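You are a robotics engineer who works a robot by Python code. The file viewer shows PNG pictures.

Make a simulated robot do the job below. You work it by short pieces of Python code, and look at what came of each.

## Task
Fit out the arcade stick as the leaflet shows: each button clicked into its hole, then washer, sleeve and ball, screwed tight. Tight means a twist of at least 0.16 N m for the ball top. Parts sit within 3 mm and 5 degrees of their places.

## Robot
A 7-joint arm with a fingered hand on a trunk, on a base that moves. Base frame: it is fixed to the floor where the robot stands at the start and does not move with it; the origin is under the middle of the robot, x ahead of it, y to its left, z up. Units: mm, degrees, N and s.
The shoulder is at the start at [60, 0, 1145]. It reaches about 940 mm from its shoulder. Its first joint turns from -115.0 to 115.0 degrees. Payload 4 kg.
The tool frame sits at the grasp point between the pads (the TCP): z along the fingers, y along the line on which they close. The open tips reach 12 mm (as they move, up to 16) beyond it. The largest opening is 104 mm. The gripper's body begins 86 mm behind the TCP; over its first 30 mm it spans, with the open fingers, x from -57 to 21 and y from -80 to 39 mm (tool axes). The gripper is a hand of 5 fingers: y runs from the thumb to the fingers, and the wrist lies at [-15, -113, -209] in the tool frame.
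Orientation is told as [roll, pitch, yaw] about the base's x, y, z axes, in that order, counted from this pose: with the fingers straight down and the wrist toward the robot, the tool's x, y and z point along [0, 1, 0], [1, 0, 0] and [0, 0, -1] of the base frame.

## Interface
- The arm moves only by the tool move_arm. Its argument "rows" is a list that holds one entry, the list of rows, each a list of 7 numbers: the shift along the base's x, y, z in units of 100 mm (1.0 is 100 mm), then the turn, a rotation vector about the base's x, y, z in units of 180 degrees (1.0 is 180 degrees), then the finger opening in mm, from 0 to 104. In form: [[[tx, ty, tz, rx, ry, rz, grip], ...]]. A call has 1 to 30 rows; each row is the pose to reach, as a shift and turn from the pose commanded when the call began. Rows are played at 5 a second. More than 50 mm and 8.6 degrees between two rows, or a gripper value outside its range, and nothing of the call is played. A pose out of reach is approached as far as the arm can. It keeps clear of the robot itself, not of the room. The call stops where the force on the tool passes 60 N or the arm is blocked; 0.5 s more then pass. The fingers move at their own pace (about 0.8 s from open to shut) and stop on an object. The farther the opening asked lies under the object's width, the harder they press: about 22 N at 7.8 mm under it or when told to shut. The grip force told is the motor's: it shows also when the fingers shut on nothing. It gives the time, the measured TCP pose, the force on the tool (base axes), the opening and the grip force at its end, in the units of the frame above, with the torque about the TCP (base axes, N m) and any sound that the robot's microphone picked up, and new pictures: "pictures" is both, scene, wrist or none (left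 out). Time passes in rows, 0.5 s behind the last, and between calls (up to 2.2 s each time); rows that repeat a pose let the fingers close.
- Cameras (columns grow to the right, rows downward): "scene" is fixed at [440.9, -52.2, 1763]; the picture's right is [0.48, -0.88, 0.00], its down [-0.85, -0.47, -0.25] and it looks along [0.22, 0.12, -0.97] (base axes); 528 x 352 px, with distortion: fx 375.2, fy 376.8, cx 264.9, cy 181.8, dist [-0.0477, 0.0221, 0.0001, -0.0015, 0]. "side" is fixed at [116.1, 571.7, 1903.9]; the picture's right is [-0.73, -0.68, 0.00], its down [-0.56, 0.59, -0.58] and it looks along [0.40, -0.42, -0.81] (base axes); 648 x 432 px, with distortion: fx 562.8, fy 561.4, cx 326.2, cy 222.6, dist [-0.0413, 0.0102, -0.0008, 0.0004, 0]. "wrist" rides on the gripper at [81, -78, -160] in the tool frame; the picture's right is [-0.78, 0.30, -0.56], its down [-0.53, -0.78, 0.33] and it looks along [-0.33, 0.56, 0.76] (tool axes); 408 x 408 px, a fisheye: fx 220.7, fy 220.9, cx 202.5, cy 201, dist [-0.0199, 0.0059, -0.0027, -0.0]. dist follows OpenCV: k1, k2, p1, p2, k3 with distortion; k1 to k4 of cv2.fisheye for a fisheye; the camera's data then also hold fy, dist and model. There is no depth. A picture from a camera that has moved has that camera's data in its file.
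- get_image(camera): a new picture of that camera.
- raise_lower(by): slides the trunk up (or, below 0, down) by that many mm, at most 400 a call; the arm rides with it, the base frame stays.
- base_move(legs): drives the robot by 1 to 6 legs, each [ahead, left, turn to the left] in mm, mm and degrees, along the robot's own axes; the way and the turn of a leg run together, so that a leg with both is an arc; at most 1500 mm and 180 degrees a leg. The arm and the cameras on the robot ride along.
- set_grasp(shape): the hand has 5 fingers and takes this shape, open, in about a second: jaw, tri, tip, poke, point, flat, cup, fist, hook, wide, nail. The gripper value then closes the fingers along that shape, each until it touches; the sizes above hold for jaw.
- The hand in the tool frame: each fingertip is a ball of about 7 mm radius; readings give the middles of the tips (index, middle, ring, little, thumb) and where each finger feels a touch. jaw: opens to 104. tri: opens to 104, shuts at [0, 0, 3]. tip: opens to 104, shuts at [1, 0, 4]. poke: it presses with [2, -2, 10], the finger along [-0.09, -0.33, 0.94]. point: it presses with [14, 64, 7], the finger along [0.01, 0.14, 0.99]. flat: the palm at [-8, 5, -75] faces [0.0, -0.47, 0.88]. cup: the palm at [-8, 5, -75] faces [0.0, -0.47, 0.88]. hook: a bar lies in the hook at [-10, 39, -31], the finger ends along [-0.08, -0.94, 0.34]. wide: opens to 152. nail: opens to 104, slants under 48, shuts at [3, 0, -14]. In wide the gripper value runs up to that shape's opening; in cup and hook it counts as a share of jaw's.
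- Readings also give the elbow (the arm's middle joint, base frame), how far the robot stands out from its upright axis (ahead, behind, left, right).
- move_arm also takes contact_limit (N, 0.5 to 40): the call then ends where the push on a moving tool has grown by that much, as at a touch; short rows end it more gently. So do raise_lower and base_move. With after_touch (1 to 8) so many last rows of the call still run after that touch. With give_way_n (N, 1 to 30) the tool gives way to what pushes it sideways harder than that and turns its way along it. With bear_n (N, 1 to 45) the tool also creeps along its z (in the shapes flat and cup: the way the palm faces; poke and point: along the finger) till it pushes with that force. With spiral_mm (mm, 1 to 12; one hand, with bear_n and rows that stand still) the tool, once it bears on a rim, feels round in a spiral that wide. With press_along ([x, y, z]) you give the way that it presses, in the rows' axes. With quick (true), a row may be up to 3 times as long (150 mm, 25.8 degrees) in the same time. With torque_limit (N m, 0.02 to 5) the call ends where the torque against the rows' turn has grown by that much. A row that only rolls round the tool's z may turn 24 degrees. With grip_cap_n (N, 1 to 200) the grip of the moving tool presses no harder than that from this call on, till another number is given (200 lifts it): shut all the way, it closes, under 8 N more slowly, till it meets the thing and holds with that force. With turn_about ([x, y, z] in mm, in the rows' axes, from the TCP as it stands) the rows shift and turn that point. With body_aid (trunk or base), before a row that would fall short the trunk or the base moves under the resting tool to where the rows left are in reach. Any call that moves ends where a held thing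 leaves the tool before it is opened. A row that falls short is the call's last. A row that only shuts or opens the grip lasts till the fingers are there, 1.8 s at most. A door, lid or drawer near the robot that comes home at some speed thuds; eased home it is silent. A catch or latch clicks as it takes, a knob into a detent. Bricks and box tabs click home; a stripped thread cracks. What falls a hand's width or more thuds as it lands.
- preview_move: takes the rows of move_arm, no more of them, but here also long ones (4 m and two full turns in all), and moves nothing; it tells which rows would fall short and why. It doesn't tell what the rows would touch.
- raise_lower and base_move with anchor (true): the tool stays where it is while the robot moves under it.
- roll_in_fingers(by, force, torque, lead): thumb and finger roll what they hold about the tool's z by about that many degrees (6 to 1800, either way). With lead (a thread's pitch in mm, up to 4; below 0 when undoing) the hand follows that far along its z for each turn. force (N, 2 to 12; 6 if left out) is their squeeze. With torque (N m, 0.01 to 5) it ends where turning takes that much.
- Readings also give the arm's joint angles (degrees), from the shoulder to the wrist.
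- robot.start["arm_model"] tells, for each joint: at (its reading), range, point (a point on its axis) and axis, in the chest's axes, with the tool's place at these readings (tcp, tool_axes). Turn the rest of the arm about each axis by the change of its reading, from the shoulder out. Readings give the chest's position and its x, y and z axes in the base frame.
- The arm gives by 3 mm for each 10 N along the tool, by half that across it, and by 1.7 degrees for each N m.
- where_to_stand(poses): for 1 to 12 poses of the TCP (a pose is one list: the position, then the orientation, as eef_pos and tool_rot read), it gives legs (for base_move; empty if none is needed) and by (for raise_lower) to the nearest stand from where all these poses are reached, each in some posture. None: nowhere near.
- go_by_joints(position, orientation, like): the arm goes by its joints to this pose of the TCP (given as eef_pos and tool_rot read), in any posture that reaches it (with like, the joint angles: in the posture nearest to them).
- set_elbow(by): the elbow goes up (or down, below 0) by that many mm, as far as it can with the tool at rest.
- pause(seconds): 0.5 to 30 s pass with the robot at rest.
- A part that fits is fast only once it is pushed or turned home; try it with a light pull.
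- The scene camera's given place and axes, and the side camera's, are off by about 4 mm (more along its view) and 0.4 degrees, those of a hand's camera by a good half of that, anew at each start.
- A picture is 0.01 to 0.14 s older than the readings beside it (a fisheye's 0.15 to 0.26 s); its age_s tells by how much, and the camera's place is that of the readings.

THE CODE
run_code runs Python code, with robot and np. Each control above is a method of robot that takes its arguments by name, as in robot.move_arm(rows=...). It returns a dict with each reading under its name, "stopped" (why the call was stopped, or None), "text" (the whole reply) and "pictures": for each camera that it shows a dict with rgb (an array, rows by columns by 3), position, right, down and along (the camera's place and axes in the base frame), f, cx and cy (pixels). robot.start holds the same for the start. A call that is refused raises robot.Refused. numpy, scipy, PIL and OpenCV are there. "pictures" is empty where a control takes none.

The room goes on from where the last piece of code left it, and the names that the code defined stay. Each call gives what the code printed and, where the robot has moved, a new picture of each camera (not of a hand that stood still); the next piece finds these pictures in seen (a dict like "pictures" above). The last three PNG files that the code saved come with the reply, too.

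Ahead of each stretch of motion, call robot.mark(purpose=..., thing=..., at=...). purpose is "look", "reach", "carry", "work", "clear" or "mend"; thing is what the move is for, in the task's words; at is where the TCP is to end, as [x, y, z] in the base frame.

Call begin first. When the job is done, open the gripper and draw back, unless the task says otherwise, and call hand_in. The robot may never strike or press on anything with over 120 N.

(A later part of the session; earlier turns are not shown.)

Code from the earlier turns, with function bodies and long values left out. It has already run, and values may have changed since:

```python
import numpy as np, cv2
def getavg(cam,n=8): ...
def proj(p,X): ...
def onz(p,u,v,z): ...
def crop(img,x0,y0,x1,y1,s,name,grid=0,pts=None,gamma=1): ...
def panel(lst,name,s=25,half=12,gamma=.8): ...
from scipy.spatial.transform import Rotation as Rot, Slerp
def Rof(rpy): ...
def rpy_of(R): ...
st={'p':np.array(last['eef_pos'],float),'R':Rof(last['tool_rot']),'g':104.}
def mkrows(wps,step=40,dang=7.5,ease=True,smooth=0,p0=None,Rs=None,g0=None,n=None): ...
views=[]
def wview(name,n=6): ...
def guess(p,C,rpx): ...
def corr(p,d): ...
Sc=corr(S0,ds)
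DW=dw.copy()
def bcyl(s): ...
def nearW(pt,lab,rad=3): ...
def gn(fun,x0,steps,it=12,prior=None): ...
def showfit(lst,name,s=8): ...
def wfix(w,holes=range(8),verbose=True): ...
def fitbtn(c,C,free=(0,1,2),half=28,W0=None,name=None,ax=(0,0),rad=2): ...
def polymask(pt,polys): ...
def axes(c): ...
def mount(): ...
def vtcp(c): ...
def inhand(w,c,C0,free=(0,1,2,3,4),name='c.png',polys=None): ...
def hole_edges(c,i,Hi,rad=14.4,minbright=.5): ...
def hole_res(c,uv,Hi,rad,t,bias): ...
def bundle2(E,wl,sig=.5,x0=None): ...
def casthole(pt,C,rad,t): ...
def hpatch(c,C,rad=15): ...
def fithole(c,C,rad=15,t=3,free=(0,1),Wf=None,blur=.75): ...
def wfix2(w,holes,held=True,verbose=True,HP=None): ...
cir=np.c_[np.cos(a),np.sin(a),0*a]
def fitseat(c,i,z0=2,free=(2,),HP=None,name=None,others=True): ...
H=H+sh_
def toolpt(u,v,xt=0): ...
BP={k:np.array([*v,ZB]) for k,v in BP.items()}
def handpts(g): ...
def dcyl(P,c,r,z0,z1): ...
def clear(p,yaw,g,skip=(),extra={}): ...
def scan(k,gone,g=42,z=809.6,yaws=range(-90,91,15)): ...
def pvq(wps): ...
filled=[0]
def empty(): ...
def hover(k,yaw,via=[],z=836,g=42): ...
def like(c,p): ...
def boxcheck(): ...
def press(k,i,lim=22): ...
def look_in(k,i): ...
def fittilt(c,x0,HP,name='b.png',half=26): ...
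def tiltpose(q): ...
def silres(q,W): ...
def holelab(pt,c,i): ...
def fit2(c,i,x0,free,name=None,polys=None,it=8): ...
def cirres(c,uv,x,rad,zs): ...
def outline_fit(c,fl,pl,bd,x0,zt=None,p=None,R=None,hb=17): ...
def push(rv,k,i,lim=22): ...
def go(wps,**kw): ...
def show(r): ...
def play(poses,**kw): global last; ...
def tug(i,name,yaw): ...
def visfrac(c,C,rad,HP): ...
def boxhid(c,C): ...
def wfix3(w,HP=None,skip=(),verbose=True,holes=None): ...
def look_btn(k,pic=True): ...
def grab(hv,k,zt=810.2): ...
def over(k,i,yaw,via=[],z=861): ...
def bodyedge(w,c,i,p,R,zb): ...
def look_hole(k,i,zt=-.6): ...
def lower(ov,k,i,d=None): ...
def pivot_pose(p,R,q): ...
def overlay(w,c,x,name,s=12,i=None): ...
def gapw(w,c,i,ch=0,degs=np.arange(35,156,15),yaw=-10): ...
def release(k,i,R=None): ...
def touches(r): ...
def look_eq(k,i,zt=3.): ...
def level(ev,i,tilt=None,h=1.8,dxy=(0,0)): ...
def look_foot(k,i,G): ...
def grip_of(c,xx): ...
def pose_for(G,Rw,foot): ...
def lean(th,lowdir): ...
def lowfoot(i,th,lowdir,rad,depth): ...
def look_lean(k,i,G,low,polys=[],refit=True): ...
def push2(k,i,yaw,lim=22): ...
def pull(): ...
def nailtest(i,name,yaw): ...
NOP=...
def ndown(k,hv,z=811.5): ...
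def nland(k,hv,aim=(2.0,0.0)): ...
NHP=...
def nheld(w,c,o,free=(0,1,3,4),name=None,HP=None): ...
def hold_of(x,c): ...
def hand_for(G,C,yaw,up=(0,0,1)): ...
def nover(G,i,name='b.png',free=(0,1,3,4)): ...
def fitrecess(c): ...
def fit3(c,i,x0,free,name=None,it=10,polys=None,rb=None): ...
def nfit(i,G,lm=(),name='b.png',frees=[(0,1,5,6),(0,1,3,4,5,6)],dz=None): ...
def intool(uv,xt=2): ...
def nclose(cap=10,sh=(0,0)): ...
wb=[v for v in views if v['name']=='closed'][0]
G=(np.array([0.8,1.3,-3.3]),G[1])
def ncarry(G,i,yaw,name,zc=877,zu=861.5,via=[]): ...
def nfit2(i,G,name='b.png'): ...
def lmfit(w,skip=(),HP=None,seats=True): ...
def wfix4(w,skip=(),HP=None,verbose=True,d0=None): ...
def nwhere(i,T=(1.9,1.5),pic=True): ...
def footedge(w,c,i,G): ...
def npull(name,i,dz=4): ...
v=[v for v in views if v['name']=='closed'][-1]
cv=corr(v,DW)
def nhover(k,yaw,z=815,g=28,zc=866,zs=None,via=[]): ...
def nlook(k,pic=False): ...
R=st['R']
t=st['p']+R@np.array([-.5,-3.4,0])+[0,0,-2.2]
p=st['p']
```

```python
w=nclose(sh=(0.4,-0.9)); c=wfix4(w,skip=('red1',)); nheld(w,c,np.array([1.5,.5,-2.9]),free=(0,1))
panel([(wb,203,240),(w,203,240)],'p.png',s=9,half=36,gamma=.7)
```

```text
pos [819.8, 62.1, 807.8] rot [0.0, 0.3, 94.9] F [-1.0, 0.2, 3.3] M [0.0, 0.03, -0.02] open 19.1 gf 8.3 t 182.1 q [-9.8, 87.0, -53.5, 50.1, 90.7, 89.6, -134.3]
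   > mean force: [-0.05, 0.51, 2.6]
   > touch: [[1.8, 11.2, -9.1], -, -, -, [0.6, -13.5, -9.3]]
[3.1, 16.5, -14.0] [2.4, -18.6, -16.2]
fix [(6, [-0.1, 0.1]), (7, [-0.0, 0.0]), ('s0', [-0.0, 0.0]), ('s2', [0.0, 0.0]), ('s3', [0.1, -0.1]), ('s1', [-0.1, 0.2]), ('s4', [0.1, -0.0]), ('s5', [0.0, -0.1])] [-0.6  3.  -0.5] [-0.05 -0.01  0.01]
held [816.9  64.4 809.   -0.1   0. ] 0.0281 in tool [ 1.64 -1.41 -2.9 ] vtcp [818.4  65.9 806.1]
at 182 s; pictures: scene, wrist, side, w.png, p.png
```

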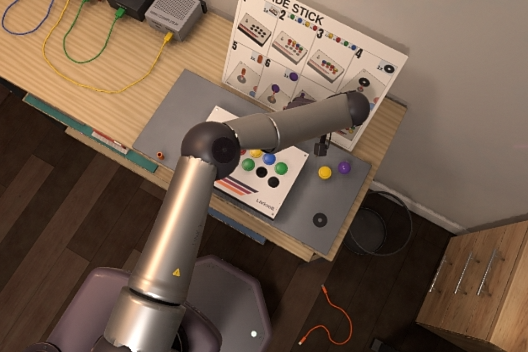

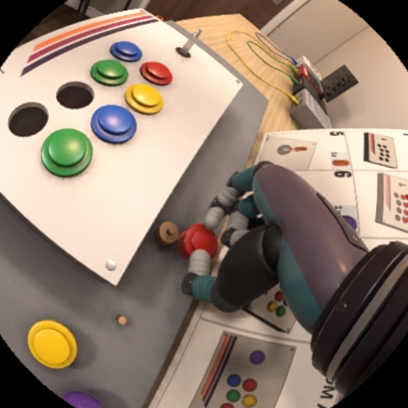

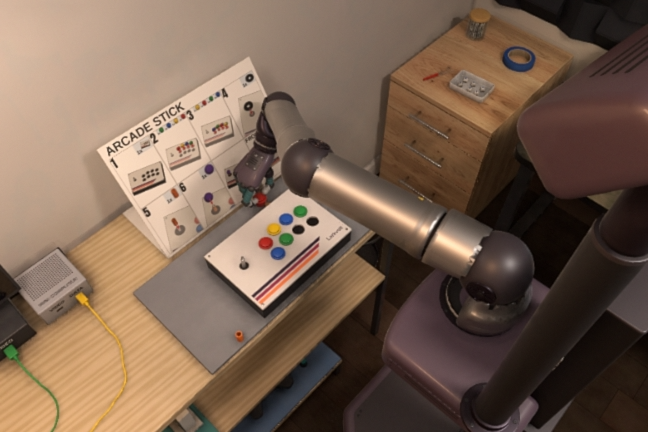

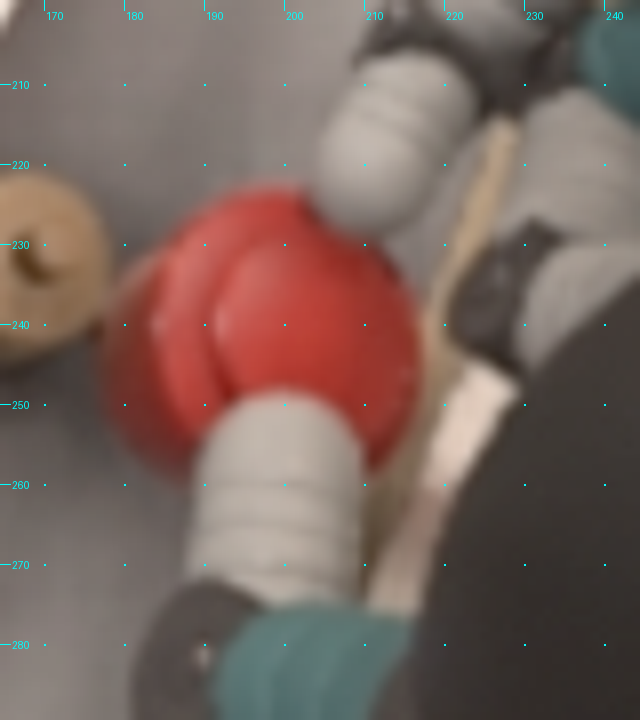

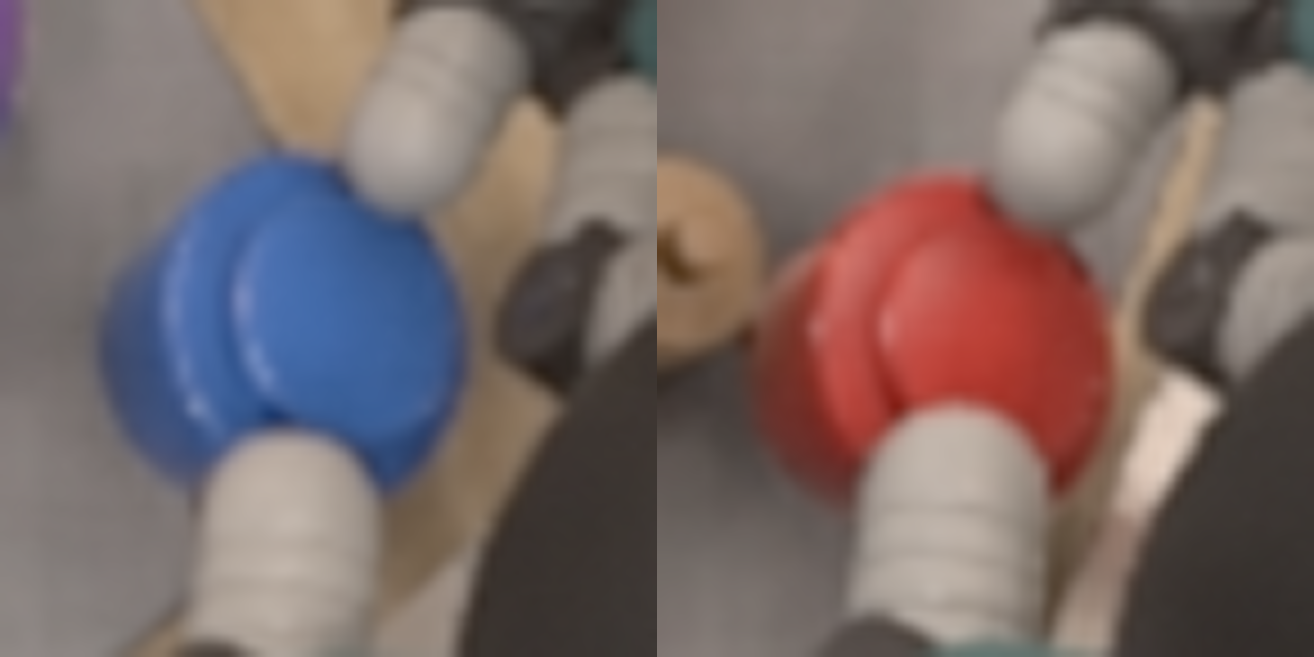

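```python
robot.mark(purpose='carry',thing='red button',at=[668,78,838])
p=st['p']; r=go([(p+[0,0,9],None,None)],step=8,ease=False,hold=1)
NH2=[(178,292),(179,278),(186,270),(187,253),(193,246),(204,245),(212,253),(212,272),(215,272),(217,258),(224,248),(219,238),(224,226),(210,231),(202,226),(202,212),(210,199),(220,184),(229,177),(234,168),(254,158),(270,156),(408,150),(408,408),(300,408),(283,300),(276,284),(250,302),(226,314),(204,305),(186,302)]
w2=wview('lift'); c=wfix4(w2,skip=('red1',)); nheld(w2,c,np.array([1.5,-1.2,-2.5]),HP=NH2); nheld(w2,c,np.array([1.5,-1.2,-2.5]),HP=NH2,free=(0,1))
nheld(w,wfix4(w,verbose=False),np.array([1.5,-1.2,-2.5]),HP=NH2)
panel([(w,203,240),(w2,203,240)],'p.png',s=9,half=36,gamma=.7)
```

```text
pos [820.2, 60.6, 814.0] rot [0.0, 0.3, 94.9] F [0.6, 0.4, 0.7] M [0.01, 0.01, -0.04] open 18.3 gf 4.1 t 183.1 q [-10.0, 86.1, -53.5, 50.8, 90.2, 90.1, -134.3]
   > touch: [[1.4, 11.0, -9.1], -, -, -, [2.6, -13.4, -8.9]]
   cmd [819.8  62.1 816.8] [ 0.   0.3 94.9]
fix [(6, [-0.1, 0.1]), (7, [-0.1, 0.1]), ('s0', [-0.0, 0.2]), ('s2', [0.0, 0.0]), ('s3', [0.2, -0.1]), ('s1', [0.1, 0.4]), ('s4', [0.0, 0.2]), ('s5', [-0.0, 0.0])] [-1.3  3.1 -1.2] [-0.03 -0.01 -0.01]
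held [816.4  64.4 816.1   2.3  -4.8] 0.0265 in tool [ 2.04 -0.86 -2.5 ] vtcp [818.3  65.4 813.6]
held [816.9  64.4 816.1  -0.2   0.1] 0.0279 in tool [ 1.54 -0.88 -2.5 ] vtcp [818.3  65.4 813.6]
held [817.2  64.2 808.6  -2.4  -4.1] 0.0233 in tool [ 1.42 -1.61 -2.5 ] vtcp [818.4  65.9 806.1]
at 183 s; pictures: scene, wrist, side, p.png
```

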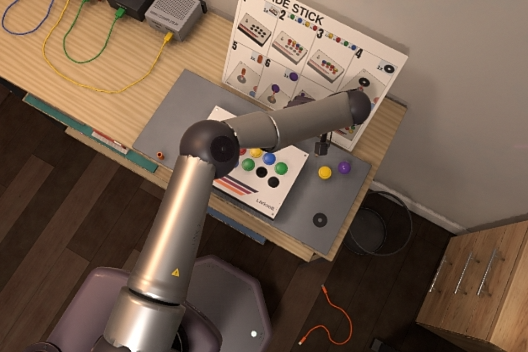

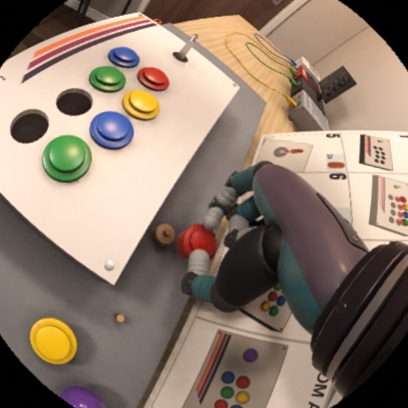

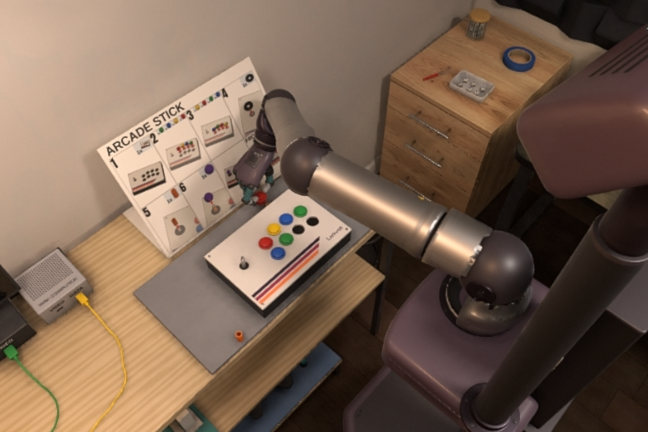

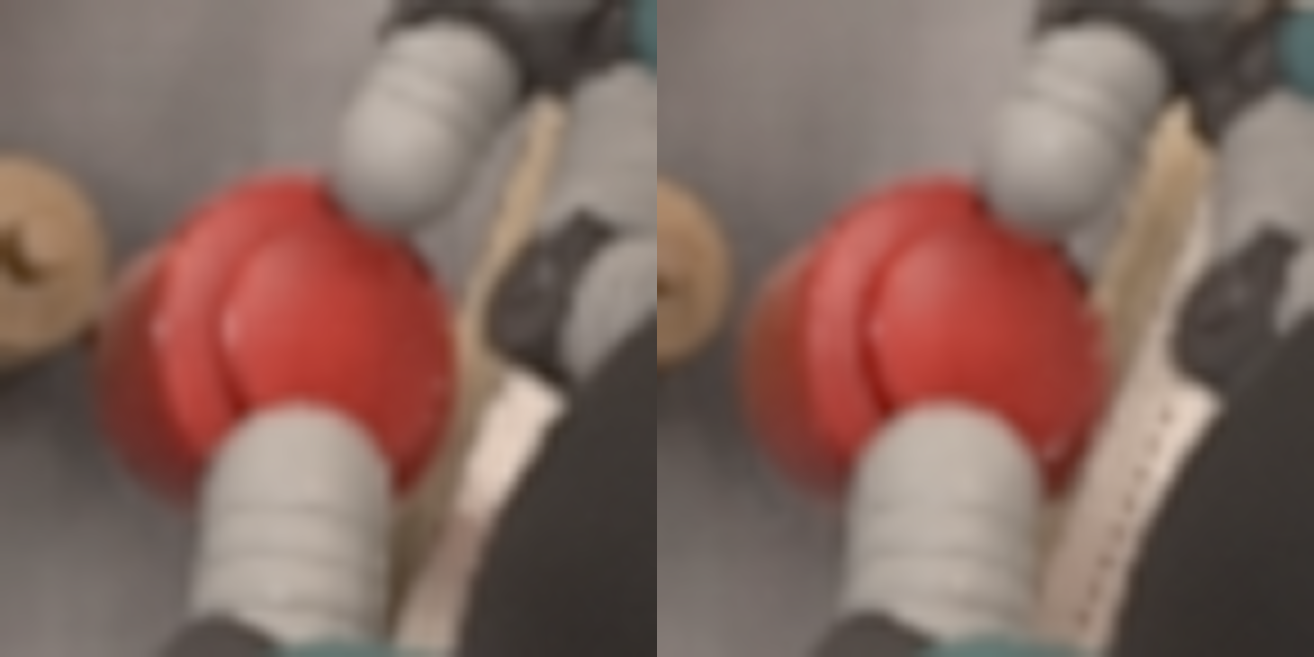

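```python
r=robot.pause(seconds=1.5); last=r; show(r)
w3=wview('lift')
def shift(a,b,box):
    x0,y0,x1,y1=box; A=a['rgbf'][y0:y1,x0:x1].mean(2).astype(np.float32); B=b['rgbf'][y0:y1,x0:x1].mean(2).astype(np.float32)
    M=np.eye(2,3,dtype=np.float32)
    try: cv2.findTransformECC(A,B,M,cv2.MOTION_TRANSLATION,(3,100,1e-6),None,1)
    except Exception as e: return None
    return M[:,2].round(2)
print(shift(w,w2,(179,228,200,247)),shift(w2,w3,(179,228,200,247)))
panel([(w2,203,240),(w3,203,240)],'p.png',s=9,half=36,gamma=.7)
```

```text
pos [820.3, 60.6, 814.0] rot [0.0, 0.3, 94.9] F [-0.3, -0.8, 0.1] M [0.0, 0.01, -0.02] open 18.5 gf 3.7 t 184.6 q [-10.0, 86.1, -53.5, 50.8, 90.2, 90.1, -134.3]
   > mean force: [0.0, 0.01, -0.03]
   > touch: [[1.1, 12.0, -8.2], -, -, -, [1.1, -12.8, -8.8]]
[-0.76 -0.11] [0.12 0.32]
at 185 s; pictures: scene, wrist, side, p.png
```

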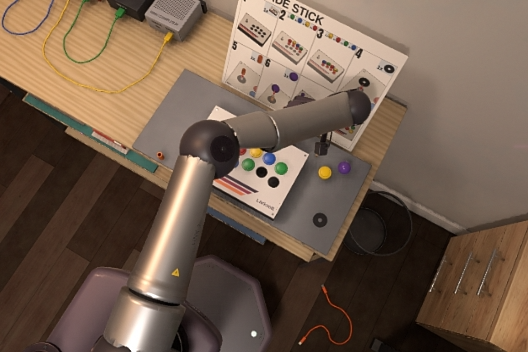

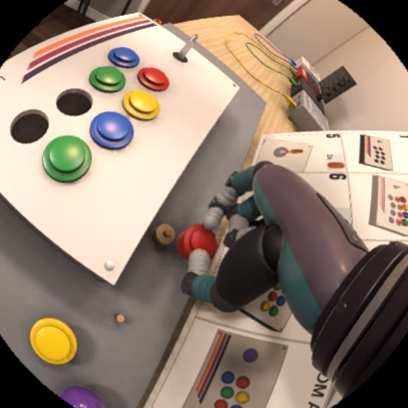

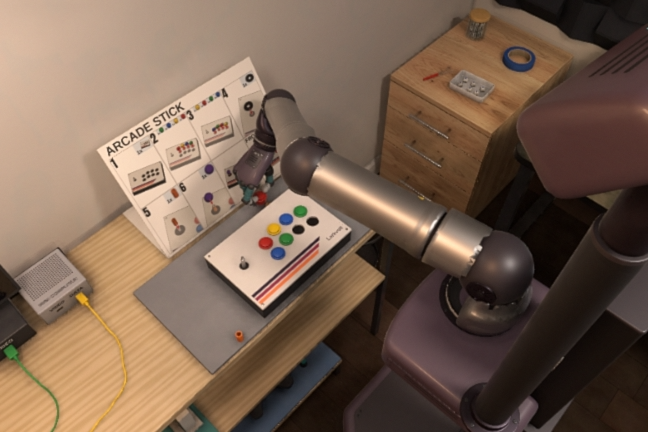

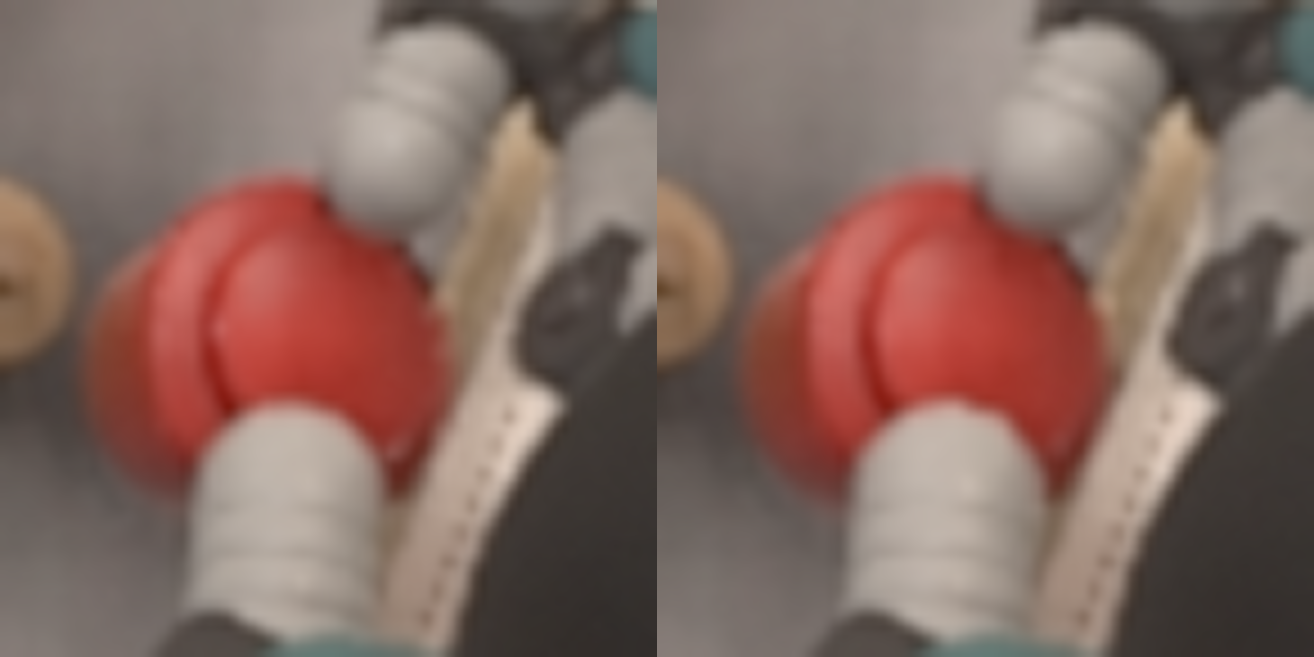

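```python
Gm=G; G=(np.array([1.3,-0.5,-1.6]),np.array([0,0,-1.]))
def ncarry(G,i,yaw,name,zc=878,zu=861.5,bias=(0,0),first=7):
    t,R=hand_for(G,[*(H[i,:2]-bias),zu],yaw); p=st['p']
    robot.mark(purpose='carry',thing=name+' button',at=[float(v) for v in (*t[:2].round(),838)])
    wps=[([p[0],p[1],zc-4],None,None),([t[0],t[1],zc],R,None),(t,None,None)]
    rows,P,R,g=mkrows(wps,step=28,smooth=.45,p0=p+[0,0,first])
    rows=([[0,0,first/100,0,0,0,10.]] if first else [])+[[x[0],x[1],x[2]+first/100]+x[3:] for x in rows]
    print([round(100*x[2]+p[2]) for x in rows],[round(100*x[0]+p[0]) for x in rows])
    if not pvq(wps): return
    ps=[(p+100*np.array(x[:3]),Rot.from_rotvec(np.pi*np.array(x[3:6])).as_matrix()@st['R'],10) for x in rows]
    r=play(ps); show(r); return r
r=ncarry(G,6,65,'red',bias=(-.3,2.5),first=0); BP.pop('red1')
NHP0=NHP; NHP=NH2
w=wview('nf'); c=wfix4(w,skip=(6,)); print(vtcp(c)[0].round(1),vtcp(corr(w,DW))[0].round(1),st['p'].round(1)); footedge(w,c,6,G)
crop(w['rgb'],165,215,225,270,14,'a.png',10,pts=proj(c,H[6]+15.05*cir[::2]))
```

```text
[829, 855, 873, 875, 875, 876, 877, 877, 871, 860] [820, 820, 813, 788, 763, 738, 713, 688, 669, 668]
preview: every row is in reach
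pos [667.3, 75.9, 857.7] rot [0.2, 0.0, 65.1] F [-0.1, 0.2, 1.1] M [0.0, 0.0, 0.0] open 17.5 gf 10.3 t 187.1 q [-28.4, 67.0, -55.0, 106.6, 101.5, 79.2, -141.9]
   > touch: [[0.9, 11.2, -8.3], -, -, -, [2.1, -13.5, -8.1]]
fix [(7, [0.1, -0.1]), ('s0', [-0.4, -0.6]), ('s4', [-0.0, -0.2]), ('s5', [-0.2, -0.1])] [0.4 2.1 0.2] [0.02 0.03 0.03]
[666.9  79.9 857.6] [666.4  77.8 857.4] [667.7  76.6 859.9]
0.0404 rel [-1.1  0.5 18.6] tilt [0.1 0.1] foot [-1.1  0.5  1.8] in tool [ 1.7 -1.  -1.6] foot in tool [ 1.7 -1.  15.2]
0.0327 rel [-1.6  0.9 18.6] tilt [-5.1 -6.5] foot [ 0.3 -0.6  2. ] in tool [ 2.3 -0.9 -1.6] foot in tool [-0.1 -1.5 15. ]
at 187 s; pictures: scene, wrist, side, b.png, a.png
```

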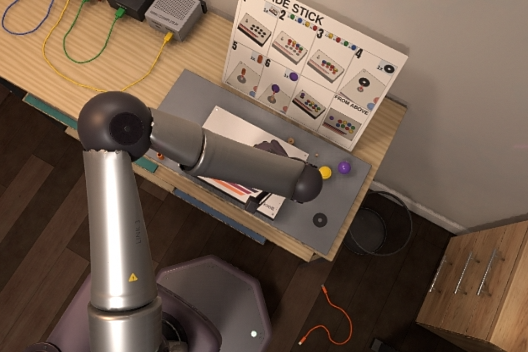

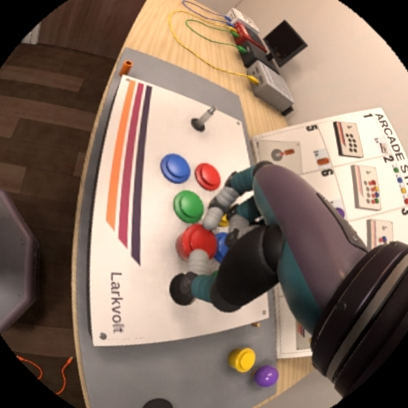

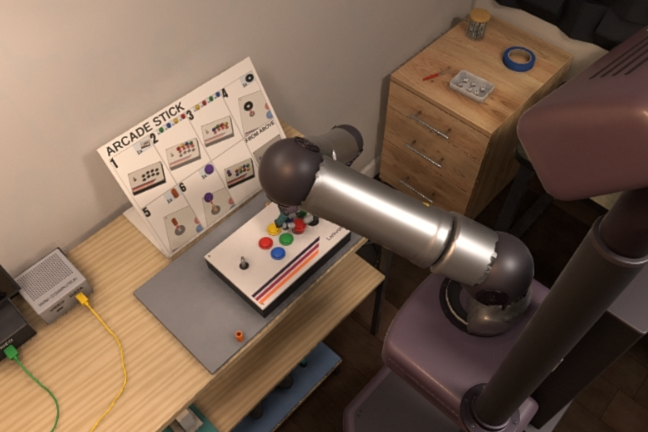

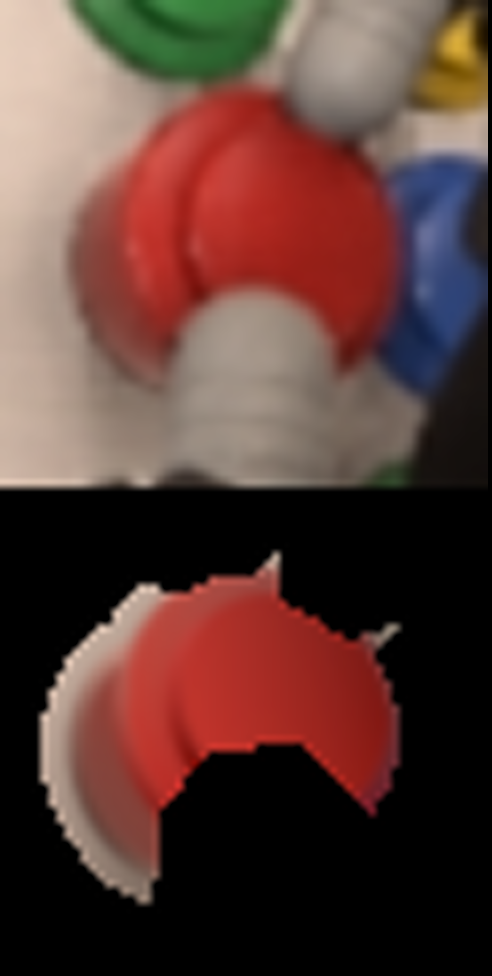

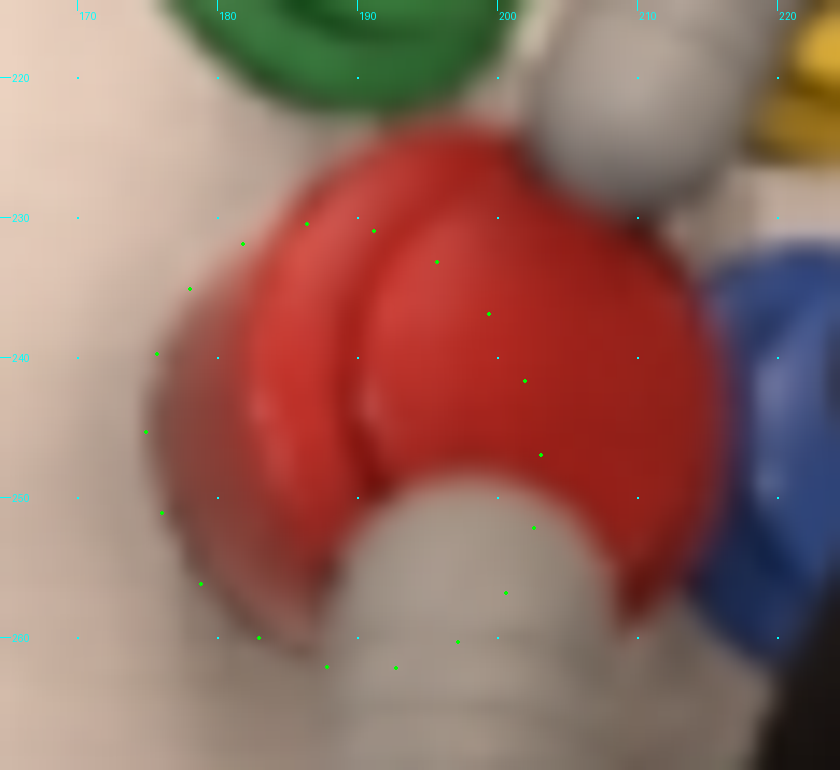

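```python
panel([(w3,197,243),(w,197,243)],'p.png',s=12,half=27,gamma=.7)
p,R=vtcp(c); print(last['fingertips'][0],last['fingertips'][4])
for zt in (-2.5,-1,0.5,2):
    x0=np.r_[p+R@[1.8-.5*(zt+1.6),-1+.5*(zt+1.6),zt],-3,-3]
    x,e=fit3(c,6,x0,(0,1,3,4)); a=Rot.from_rotvec(np.radians([x[3],x[4],0])).apply([0,0,1]); F=x[:3]-16.8*a
    print(zt,round(e,4),'rel',(x[:3]-H[6]).round(1),'tilt',x[3:5].round(1),'foot',(F-H[6]).round(1),'in tool',(R.T@(x[:3]-p)).round(1))
print(c['position']-H[6])
```

```text
[3.5, 15.5, -12.7] [3.3, -18.3, -14.2]
-2.5 0.0341 rel [-2.2  0.5 19.5] tilt [-5.4 -6.2] foot [-0.4 -1.1  2.9] in tool [ 2.7 -1.5 -2.5]
-1 0.0326 rel [-1.2  1.1 18. ] tilt [-4.7 -7. ] foot [ 0.9 -0.3  1.4] in tool [ 2.  -0.5 -1. ]
0.5 0.0324 rel [-0.2  1.6 16.5] tilt [-4.1 -7.5] foot [ 2.   0.4 -0.1] in tool [1.4 0.3 0.5]
2 0.032 rel [ 0.7  2.1 15. ] tilt [-4.2 -7.6] foot [ 2.9  0.9 -1.6] in tool [0.7 1.2 2. ]
[-103.32328264  -34.30640133  173.18362179]
at 187 s; pictures: p.png
```

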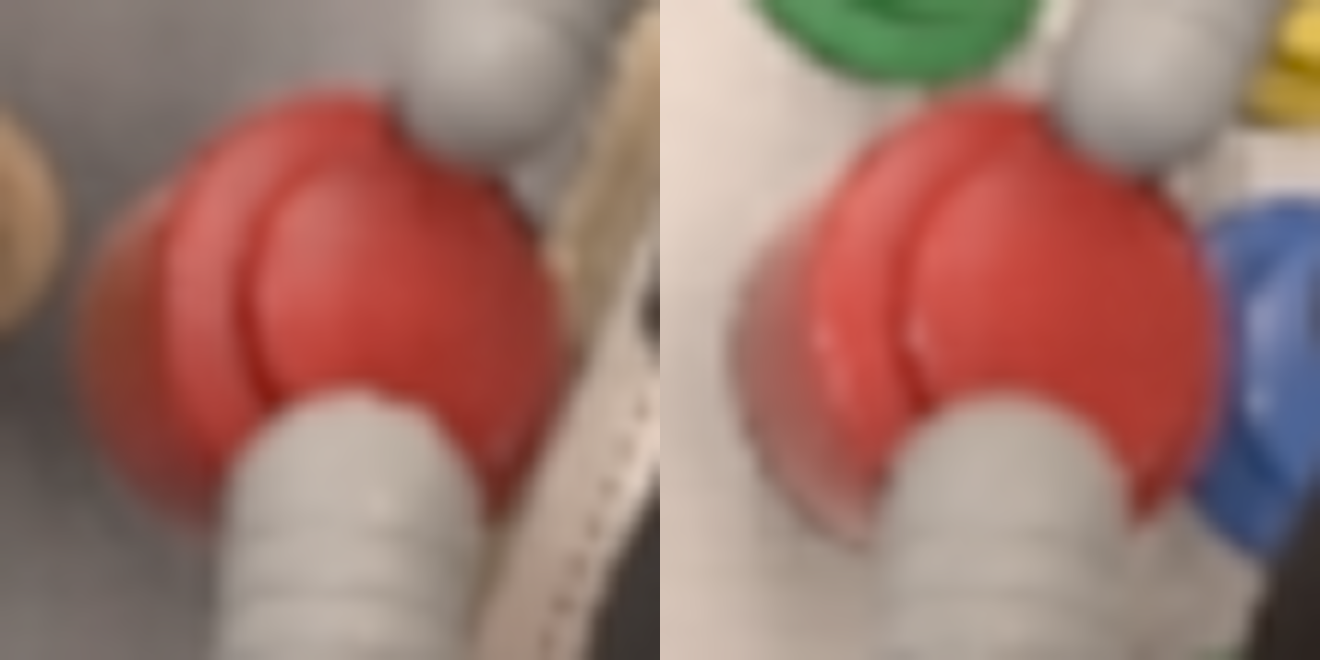

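```python
p=st['p']; r=go([(p+[1.4,-.2,-.2],None,None)],n=2,ease=False,contact_limit=2)
w_prev=w; w=wview('nf'); c=wfix4(w,skip=(6,)); print(vtcp(c)[0].round(1),vtcp(corr(w,DW))[0].round(1),st['p'].round(1)); footedge(w,c,6,G)
panel([(w_prev,197,243),(w,197,243)],'b.png',s=12,half=27,gamma=.7)
```

```text
pos [668.2, 77.0, 857.4] rot [0.1, -0.2, 65.3] F [-0.5, -0.6, 0.7] M [-0.01, 0.02, 0.0] open 17.5 gf 10.6 t 188.1 q [-28.5, 67.7, -55.3, 106.3, 102.3, 79.8, -142.1]
   > touch: [[1.0, 11.1, -8.0], -, -, -, [1.4, -13.1, -7.7]]
   cmd [669.1  76.4 859.7] [ 0.  0. 65.]
fix [(7, [0.3, -0.2]), ('s0', [-0.2, -0.2]), ('s4', [-0.1, -0.1]), ('s5', [-0.1, 0.1])] [-0.9  2.9 -0.5] [-0.01 -0.    0.05]
[667.9  80.2 856.1] [668.8  77.3 856.6] [669.1  76.4 859.7]
0.0388 rel [-1.   0.2 17.1] tilt [ 0.1 -0.1] foot [-1.   0.2  0.3] in tool [ 2.3 -1.9 -1.6] foot in tool [ 2.3 -1.9 15.2]
0.0342 rel [-0.4  0.9 17.1] tilt [-4.8 -6.9] foot [ 1.6 -0.5  0.4] in tool [ 2.1 -1.  -1.6] foot in tool [-0.3 -1.5 15. ]
at 188 s; pictures: scene, wrist, side, b.png
```

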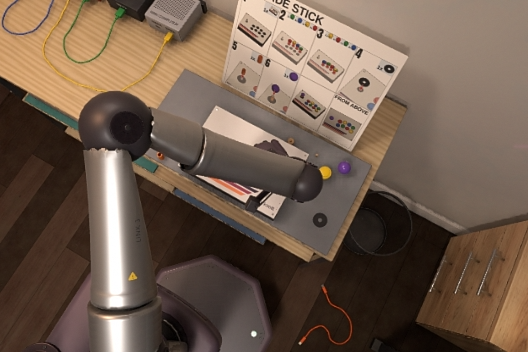

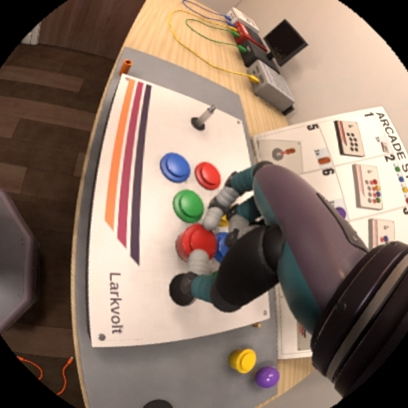

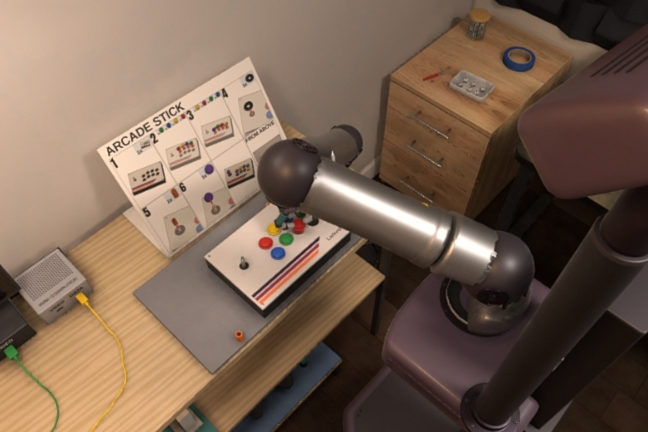

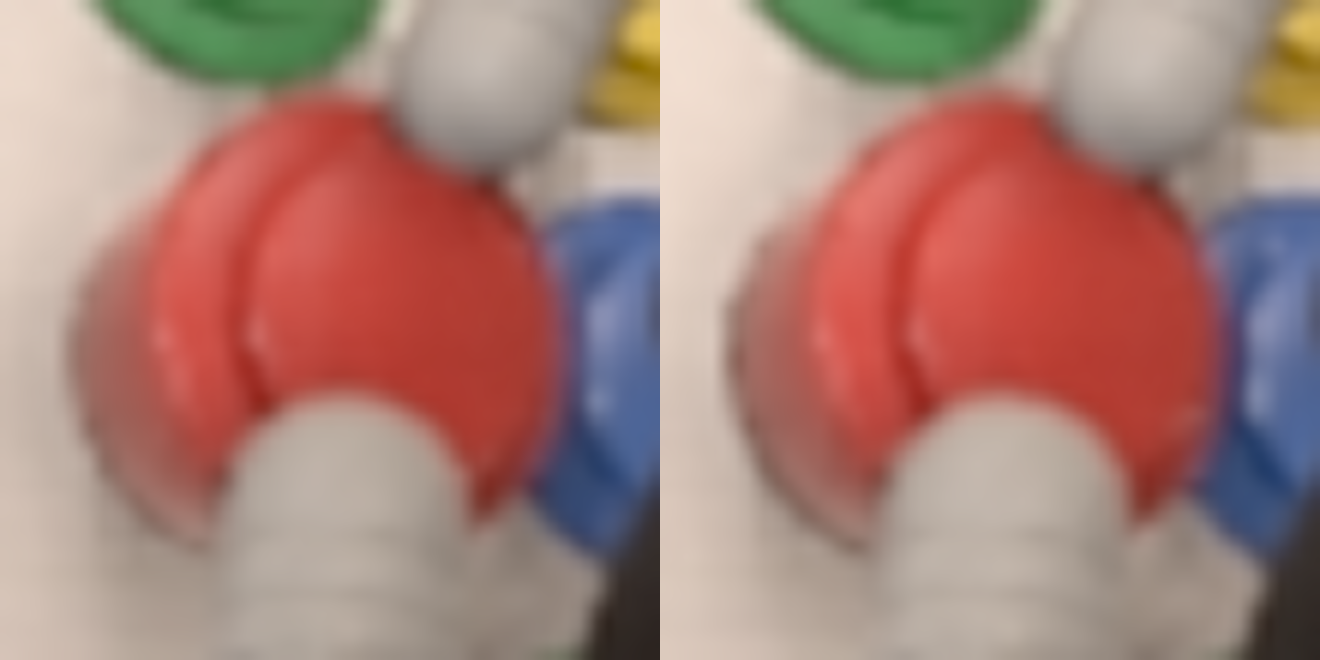

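```python
robot.mark(purpose='work',thing='red button',at=[668,78,838])
p=st['p']; r=go([(p+[.5,-.1,-.7],None,None),(p+[.5,-.1,-3],None,None)],n=3,ease=False,smooth=0,contact_limit=2)
w_prev=w; w=wview('in'); s1=shift(w_prev,w,(184,228,200,247)); print('shift',s1, vtcp(wfix4(w,skip=(6,)))[0].round(1))
panel([(w_prev,197,243),(w,197,243)],'b.png',s=12,half=27,gamma=.7)
if not r['stopped'] and s1 is not None and np.abs(s1).max()<.35:
    p=st['p']; r=go([(p+[0,0,-17.5],None,None)],step=3,ease=False,contact_limit=8)
    w_prev=w; w=wview('in'); panel([(w_prev,197,242),(w,197,242)],'p.png',s=10,half=30,gamma=.7); print(vtcp(wfix4(w,skip=(6,)))[0].round(1))
```

```text
pos [668.7, 76.8, 855.2] rot [0.0, -0.2, 65.0] F [-0.2, 0.1, -0.3] M [0.02, 0.01, -0.02] open 17.5 gf 10.2 t 188.9 q [-28.3, 68.0, -55.1, 106.1, 102.4, 79.7, -142.2]
   > touch: [[0.7, 11.1, -8.3], -, -, -, [2.3, -12.5, -8.2]]
   cmd [669.6  76.3 856.7] [ 0.  0. 65.]
fix [(7, [0.2, -0.2]), ('s0', [-0.1, -0.0]), ('s4', [0.0, 0.0]), ('s5', [-0.1, 0.0])] [ 0.4  2.3 -0.5] [-0.01 -0.01  0.02]
shift [ 0.54 -1.02] [668.3  79.8 855.3]
at 189 s; pictures: scene, wrist, side, b.png
```

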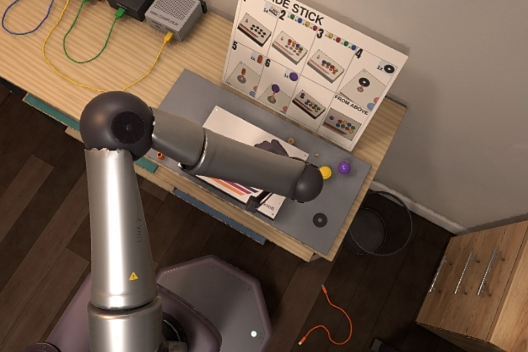

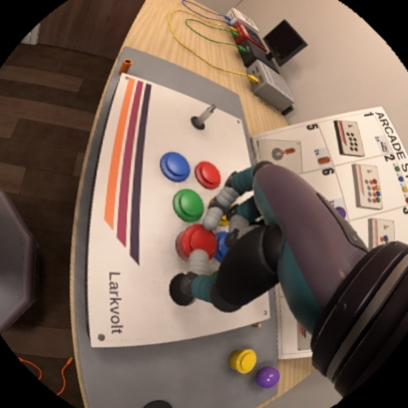

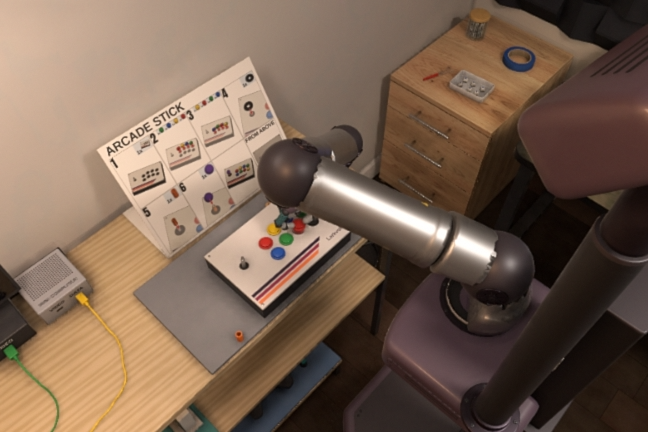

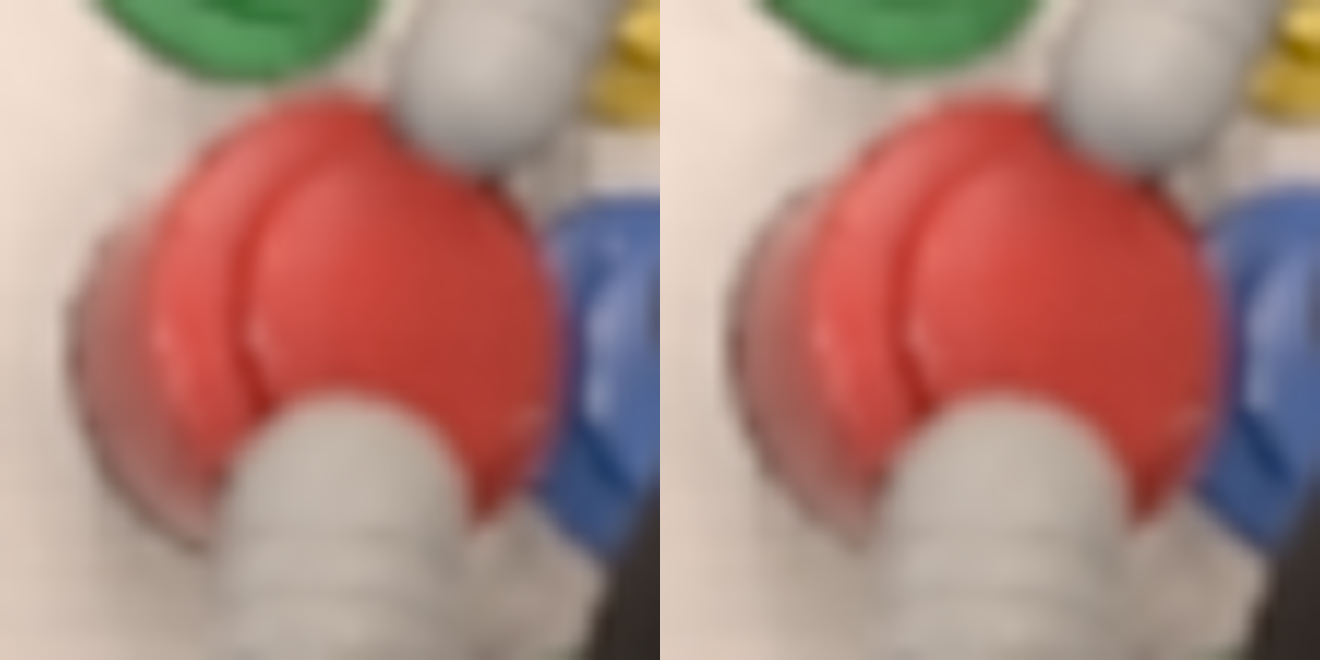

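```python
def moved(a,b,box=(185,232,197,250)):
    x0,y0,x1,y1=box; A=a['rgbf'][y0:y1,x0:x1].mean(2); B=b['rgbf'][y0:y1,x0:x1].mean(2)
    A=A-cv2.GaussianBlur(A,(0,0),3); B=B-cv2.GaussianBlur(B,(0,0),3)
    gy,gx=np.gradient((A+B)/2); M=np.c_[gx.ravel(),gy.ravel()]
    return np.linalg.solve(M.T@M+np.eye(2)*20,M.T@(A-B).ravel()).round(2)
print('earlier',moved(w_prev,w))
p=st['p']; r=go([(p+[.1,.4,-1],None,None),(p+[.1,.4,-3],None,None)],n=3,ease=False,smooth=0,contact_limit=2)
w_prev=w; w=wview('in'); s1=moved(w_prev,w); print('shift',s1, vtcp(wfix4(w,skip=(6,)))[0].round(1))
panel([(w_prev,197,243),(w,197,243)],'b.png',s=12,half=27,gamma=.7)
if not r['stopped'] and np.abs(s1).max()<.3:
    p=st['p']; r=go([(p+[0,0,-16.5],None,None)],step=3,ease=False,contact_limit=8)
    w_prev=w; w=wview('in'); panel([(w_prev,197,242),(w,197,242)],'p.png',s=10,half=30,gamma=.7); print(vtcp(wfix4(w,skip=(6,)))[0].round(1))
```

```text
earlier [-0.01  0.01]
pos [669.2, 76.4, 851.6] rot [0.0, -0.2, 65.0] F [0.7, -1.2, -0.2] M [-0.02, -0.01, 0.02] open 17.5 gf 10.2 t 189.9 q [-28.0, 68.4, -54.7, 105.8, 102.8, 79.5, -142.5]
   > touch: [[1.2, 11.7, -8.2], -, -, -, [1.9, -13.7, -8.5]]
   cmd [669.7  76.7 853.7] [ 0.  0. 65.]
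fix [(7, [0.0, 0.0]), ('s0', [-0.5, -0.3]), ('s4', [-0.2, -0.1]), ('s5', [-0.4, -0.1])] [-0.2  3.1  0.2] [0.02 0.03 0.05]
shift [-0.    0.01] [669.2  80.  850.9]
pos [669.7, 77.8, 840.2] rot [0.0, -0.2, 65.0] F [-0.6, 0.3, 2.5] M [0.01, 0.02, -0.02] open 18.0 gf 10.6 t 191.9 q [-27.3, 69.6, -53.2, 105.3, 103.9, 78.7, -143.4]
   > touch: [[0.7, 11.5, -8.9], -, -, -, [1.3, -14.0, -8.0]]
   > heard: snap
   > stopped in row 6: the force on the tool changed by as much as was asked; the commanded pose now lies on the row's line, as far along as the tool got
   cmd [669.7  77.8 840.2] [-0.  -0.2 65. ]
fix [(7, [0.2, -0.0]), ('s4', [-0.2, 0.2])] [-0.1  3.4 -0.4] [-0.   -0.01  0.02]
[668.9  80.5 838.9]
at 192 s; pictures: scene, wrist, side, b.png, p.png
```

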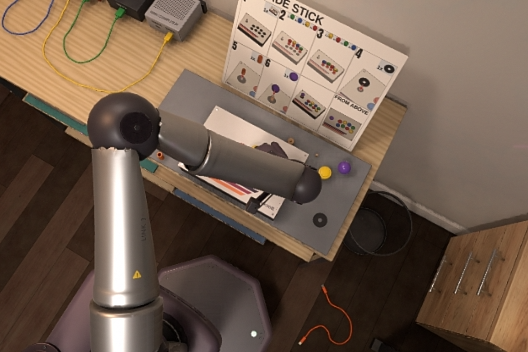

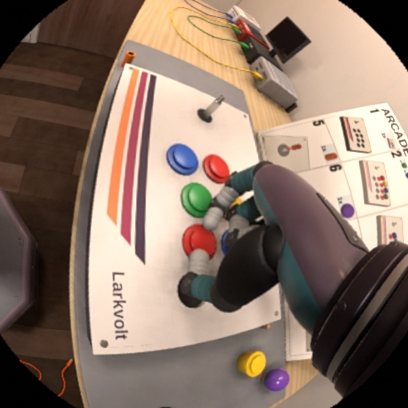

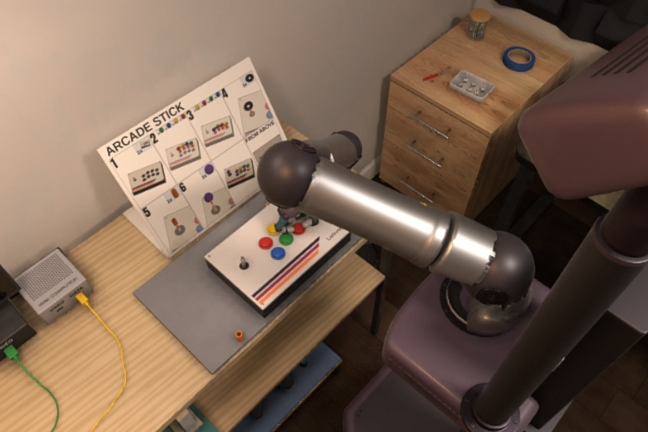

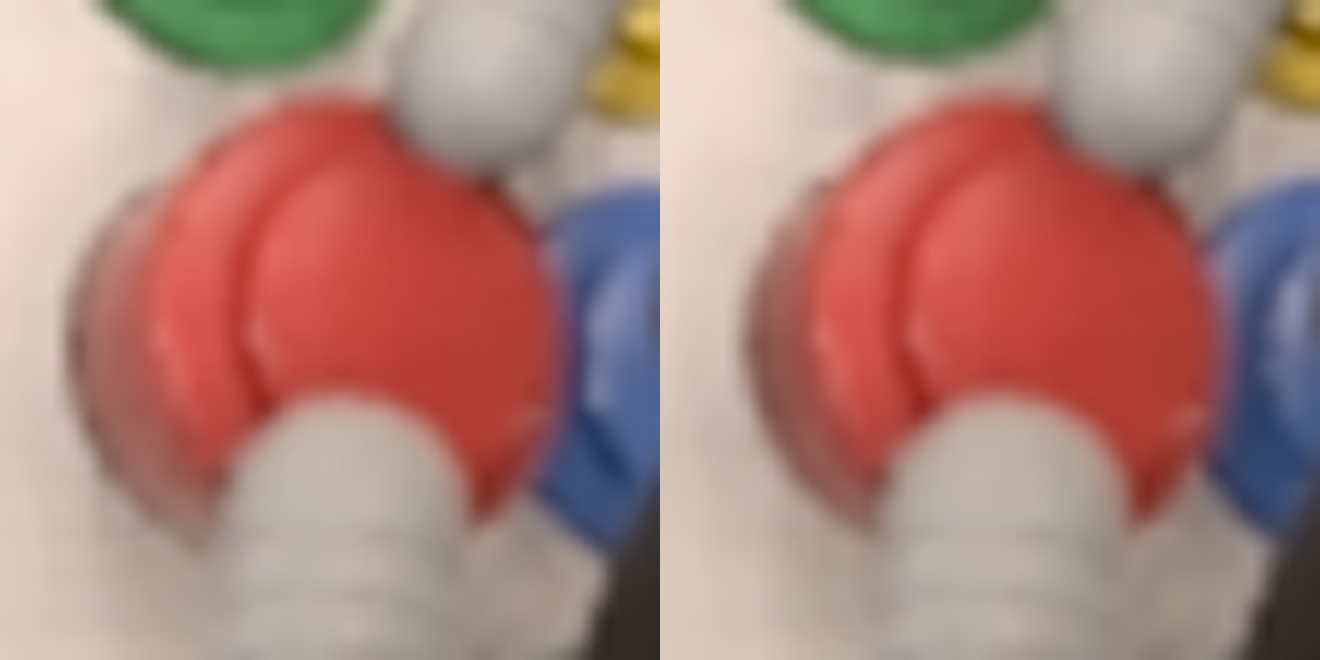

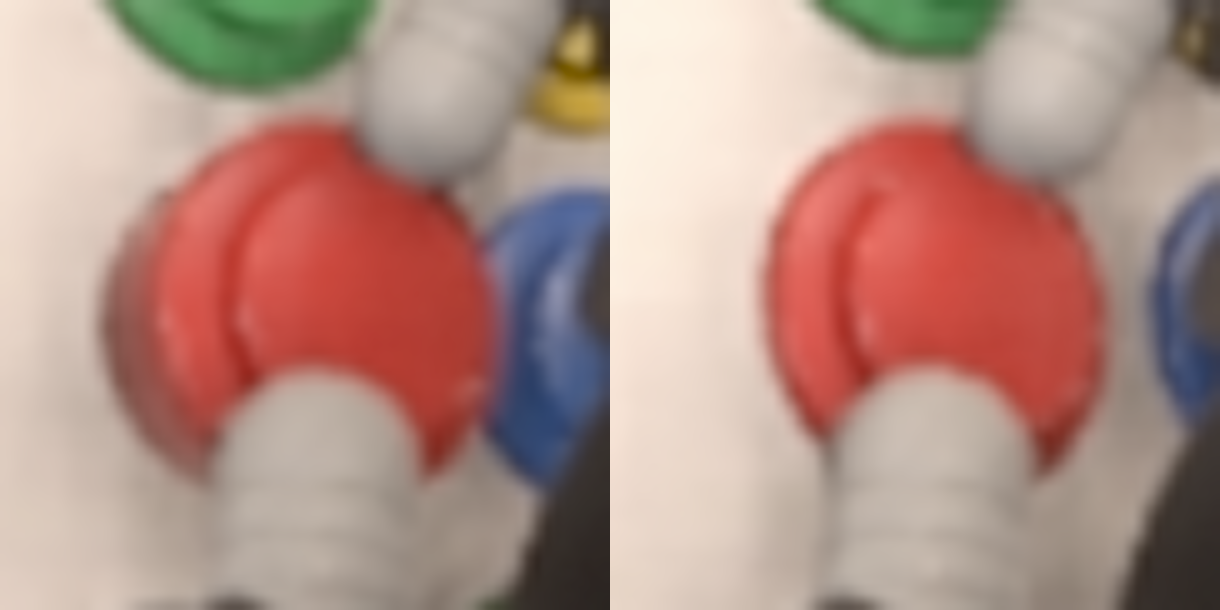

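```python
r=npull('red',6,dz=3.2); NHP=NHP0
s=like(Sc,getavg('scene')); x,e=fitbtn(s,BP['yel2'],free=(0,1),half=10,rad=1); print('yel2',(x[:3]-BP['yel2']).round(1),round(e,3))
w=views[-1]; c=wfix4(w,skip=(6,)); print(fitseat(c,6,z0=.5,free=(2,),HP=NH2))
x,e=fitbtn(c,BP['yel2'],free=(0,1),half=24); print('yel2 wrist',x.round(1),e)
```

```text
pos [668.8, 77.1, 841.6] rot [0.0, -0.1, 65.0] F [2.7, 2.0, -4.4] M [-0.02, 0.03, 0.01] open 17.7 gf 9.9 t 193.2 q [-27.5, 69.3, -53.4, 105.6, 103.6, 78.7, -143.4]
   > mean force: [2.51, 1.08, -3.26]
   > touch: [[0.2, 12.1, -6.8], -, -, -, [0.9, -12.3, -7.2]]
   cmd [669.6  77.9 843.4] [-0.  -0.2 65. ]
yel2 [-0.9  0.7  0. ] 0.025
fix [(7, [0.1, -0.1]), ('s4', [-0.4, 0.6])] [-2.2  1.8 -0.9] [-0.01 -0.02  0.03]
(array([0. , 0. , 0.2]), 0.025)
yel2 wrist [754.9 -63.5 808.7   0.    0. ] 0.016918974584940884
at 193 s; pictures: scene, wrist, side, p.png
```

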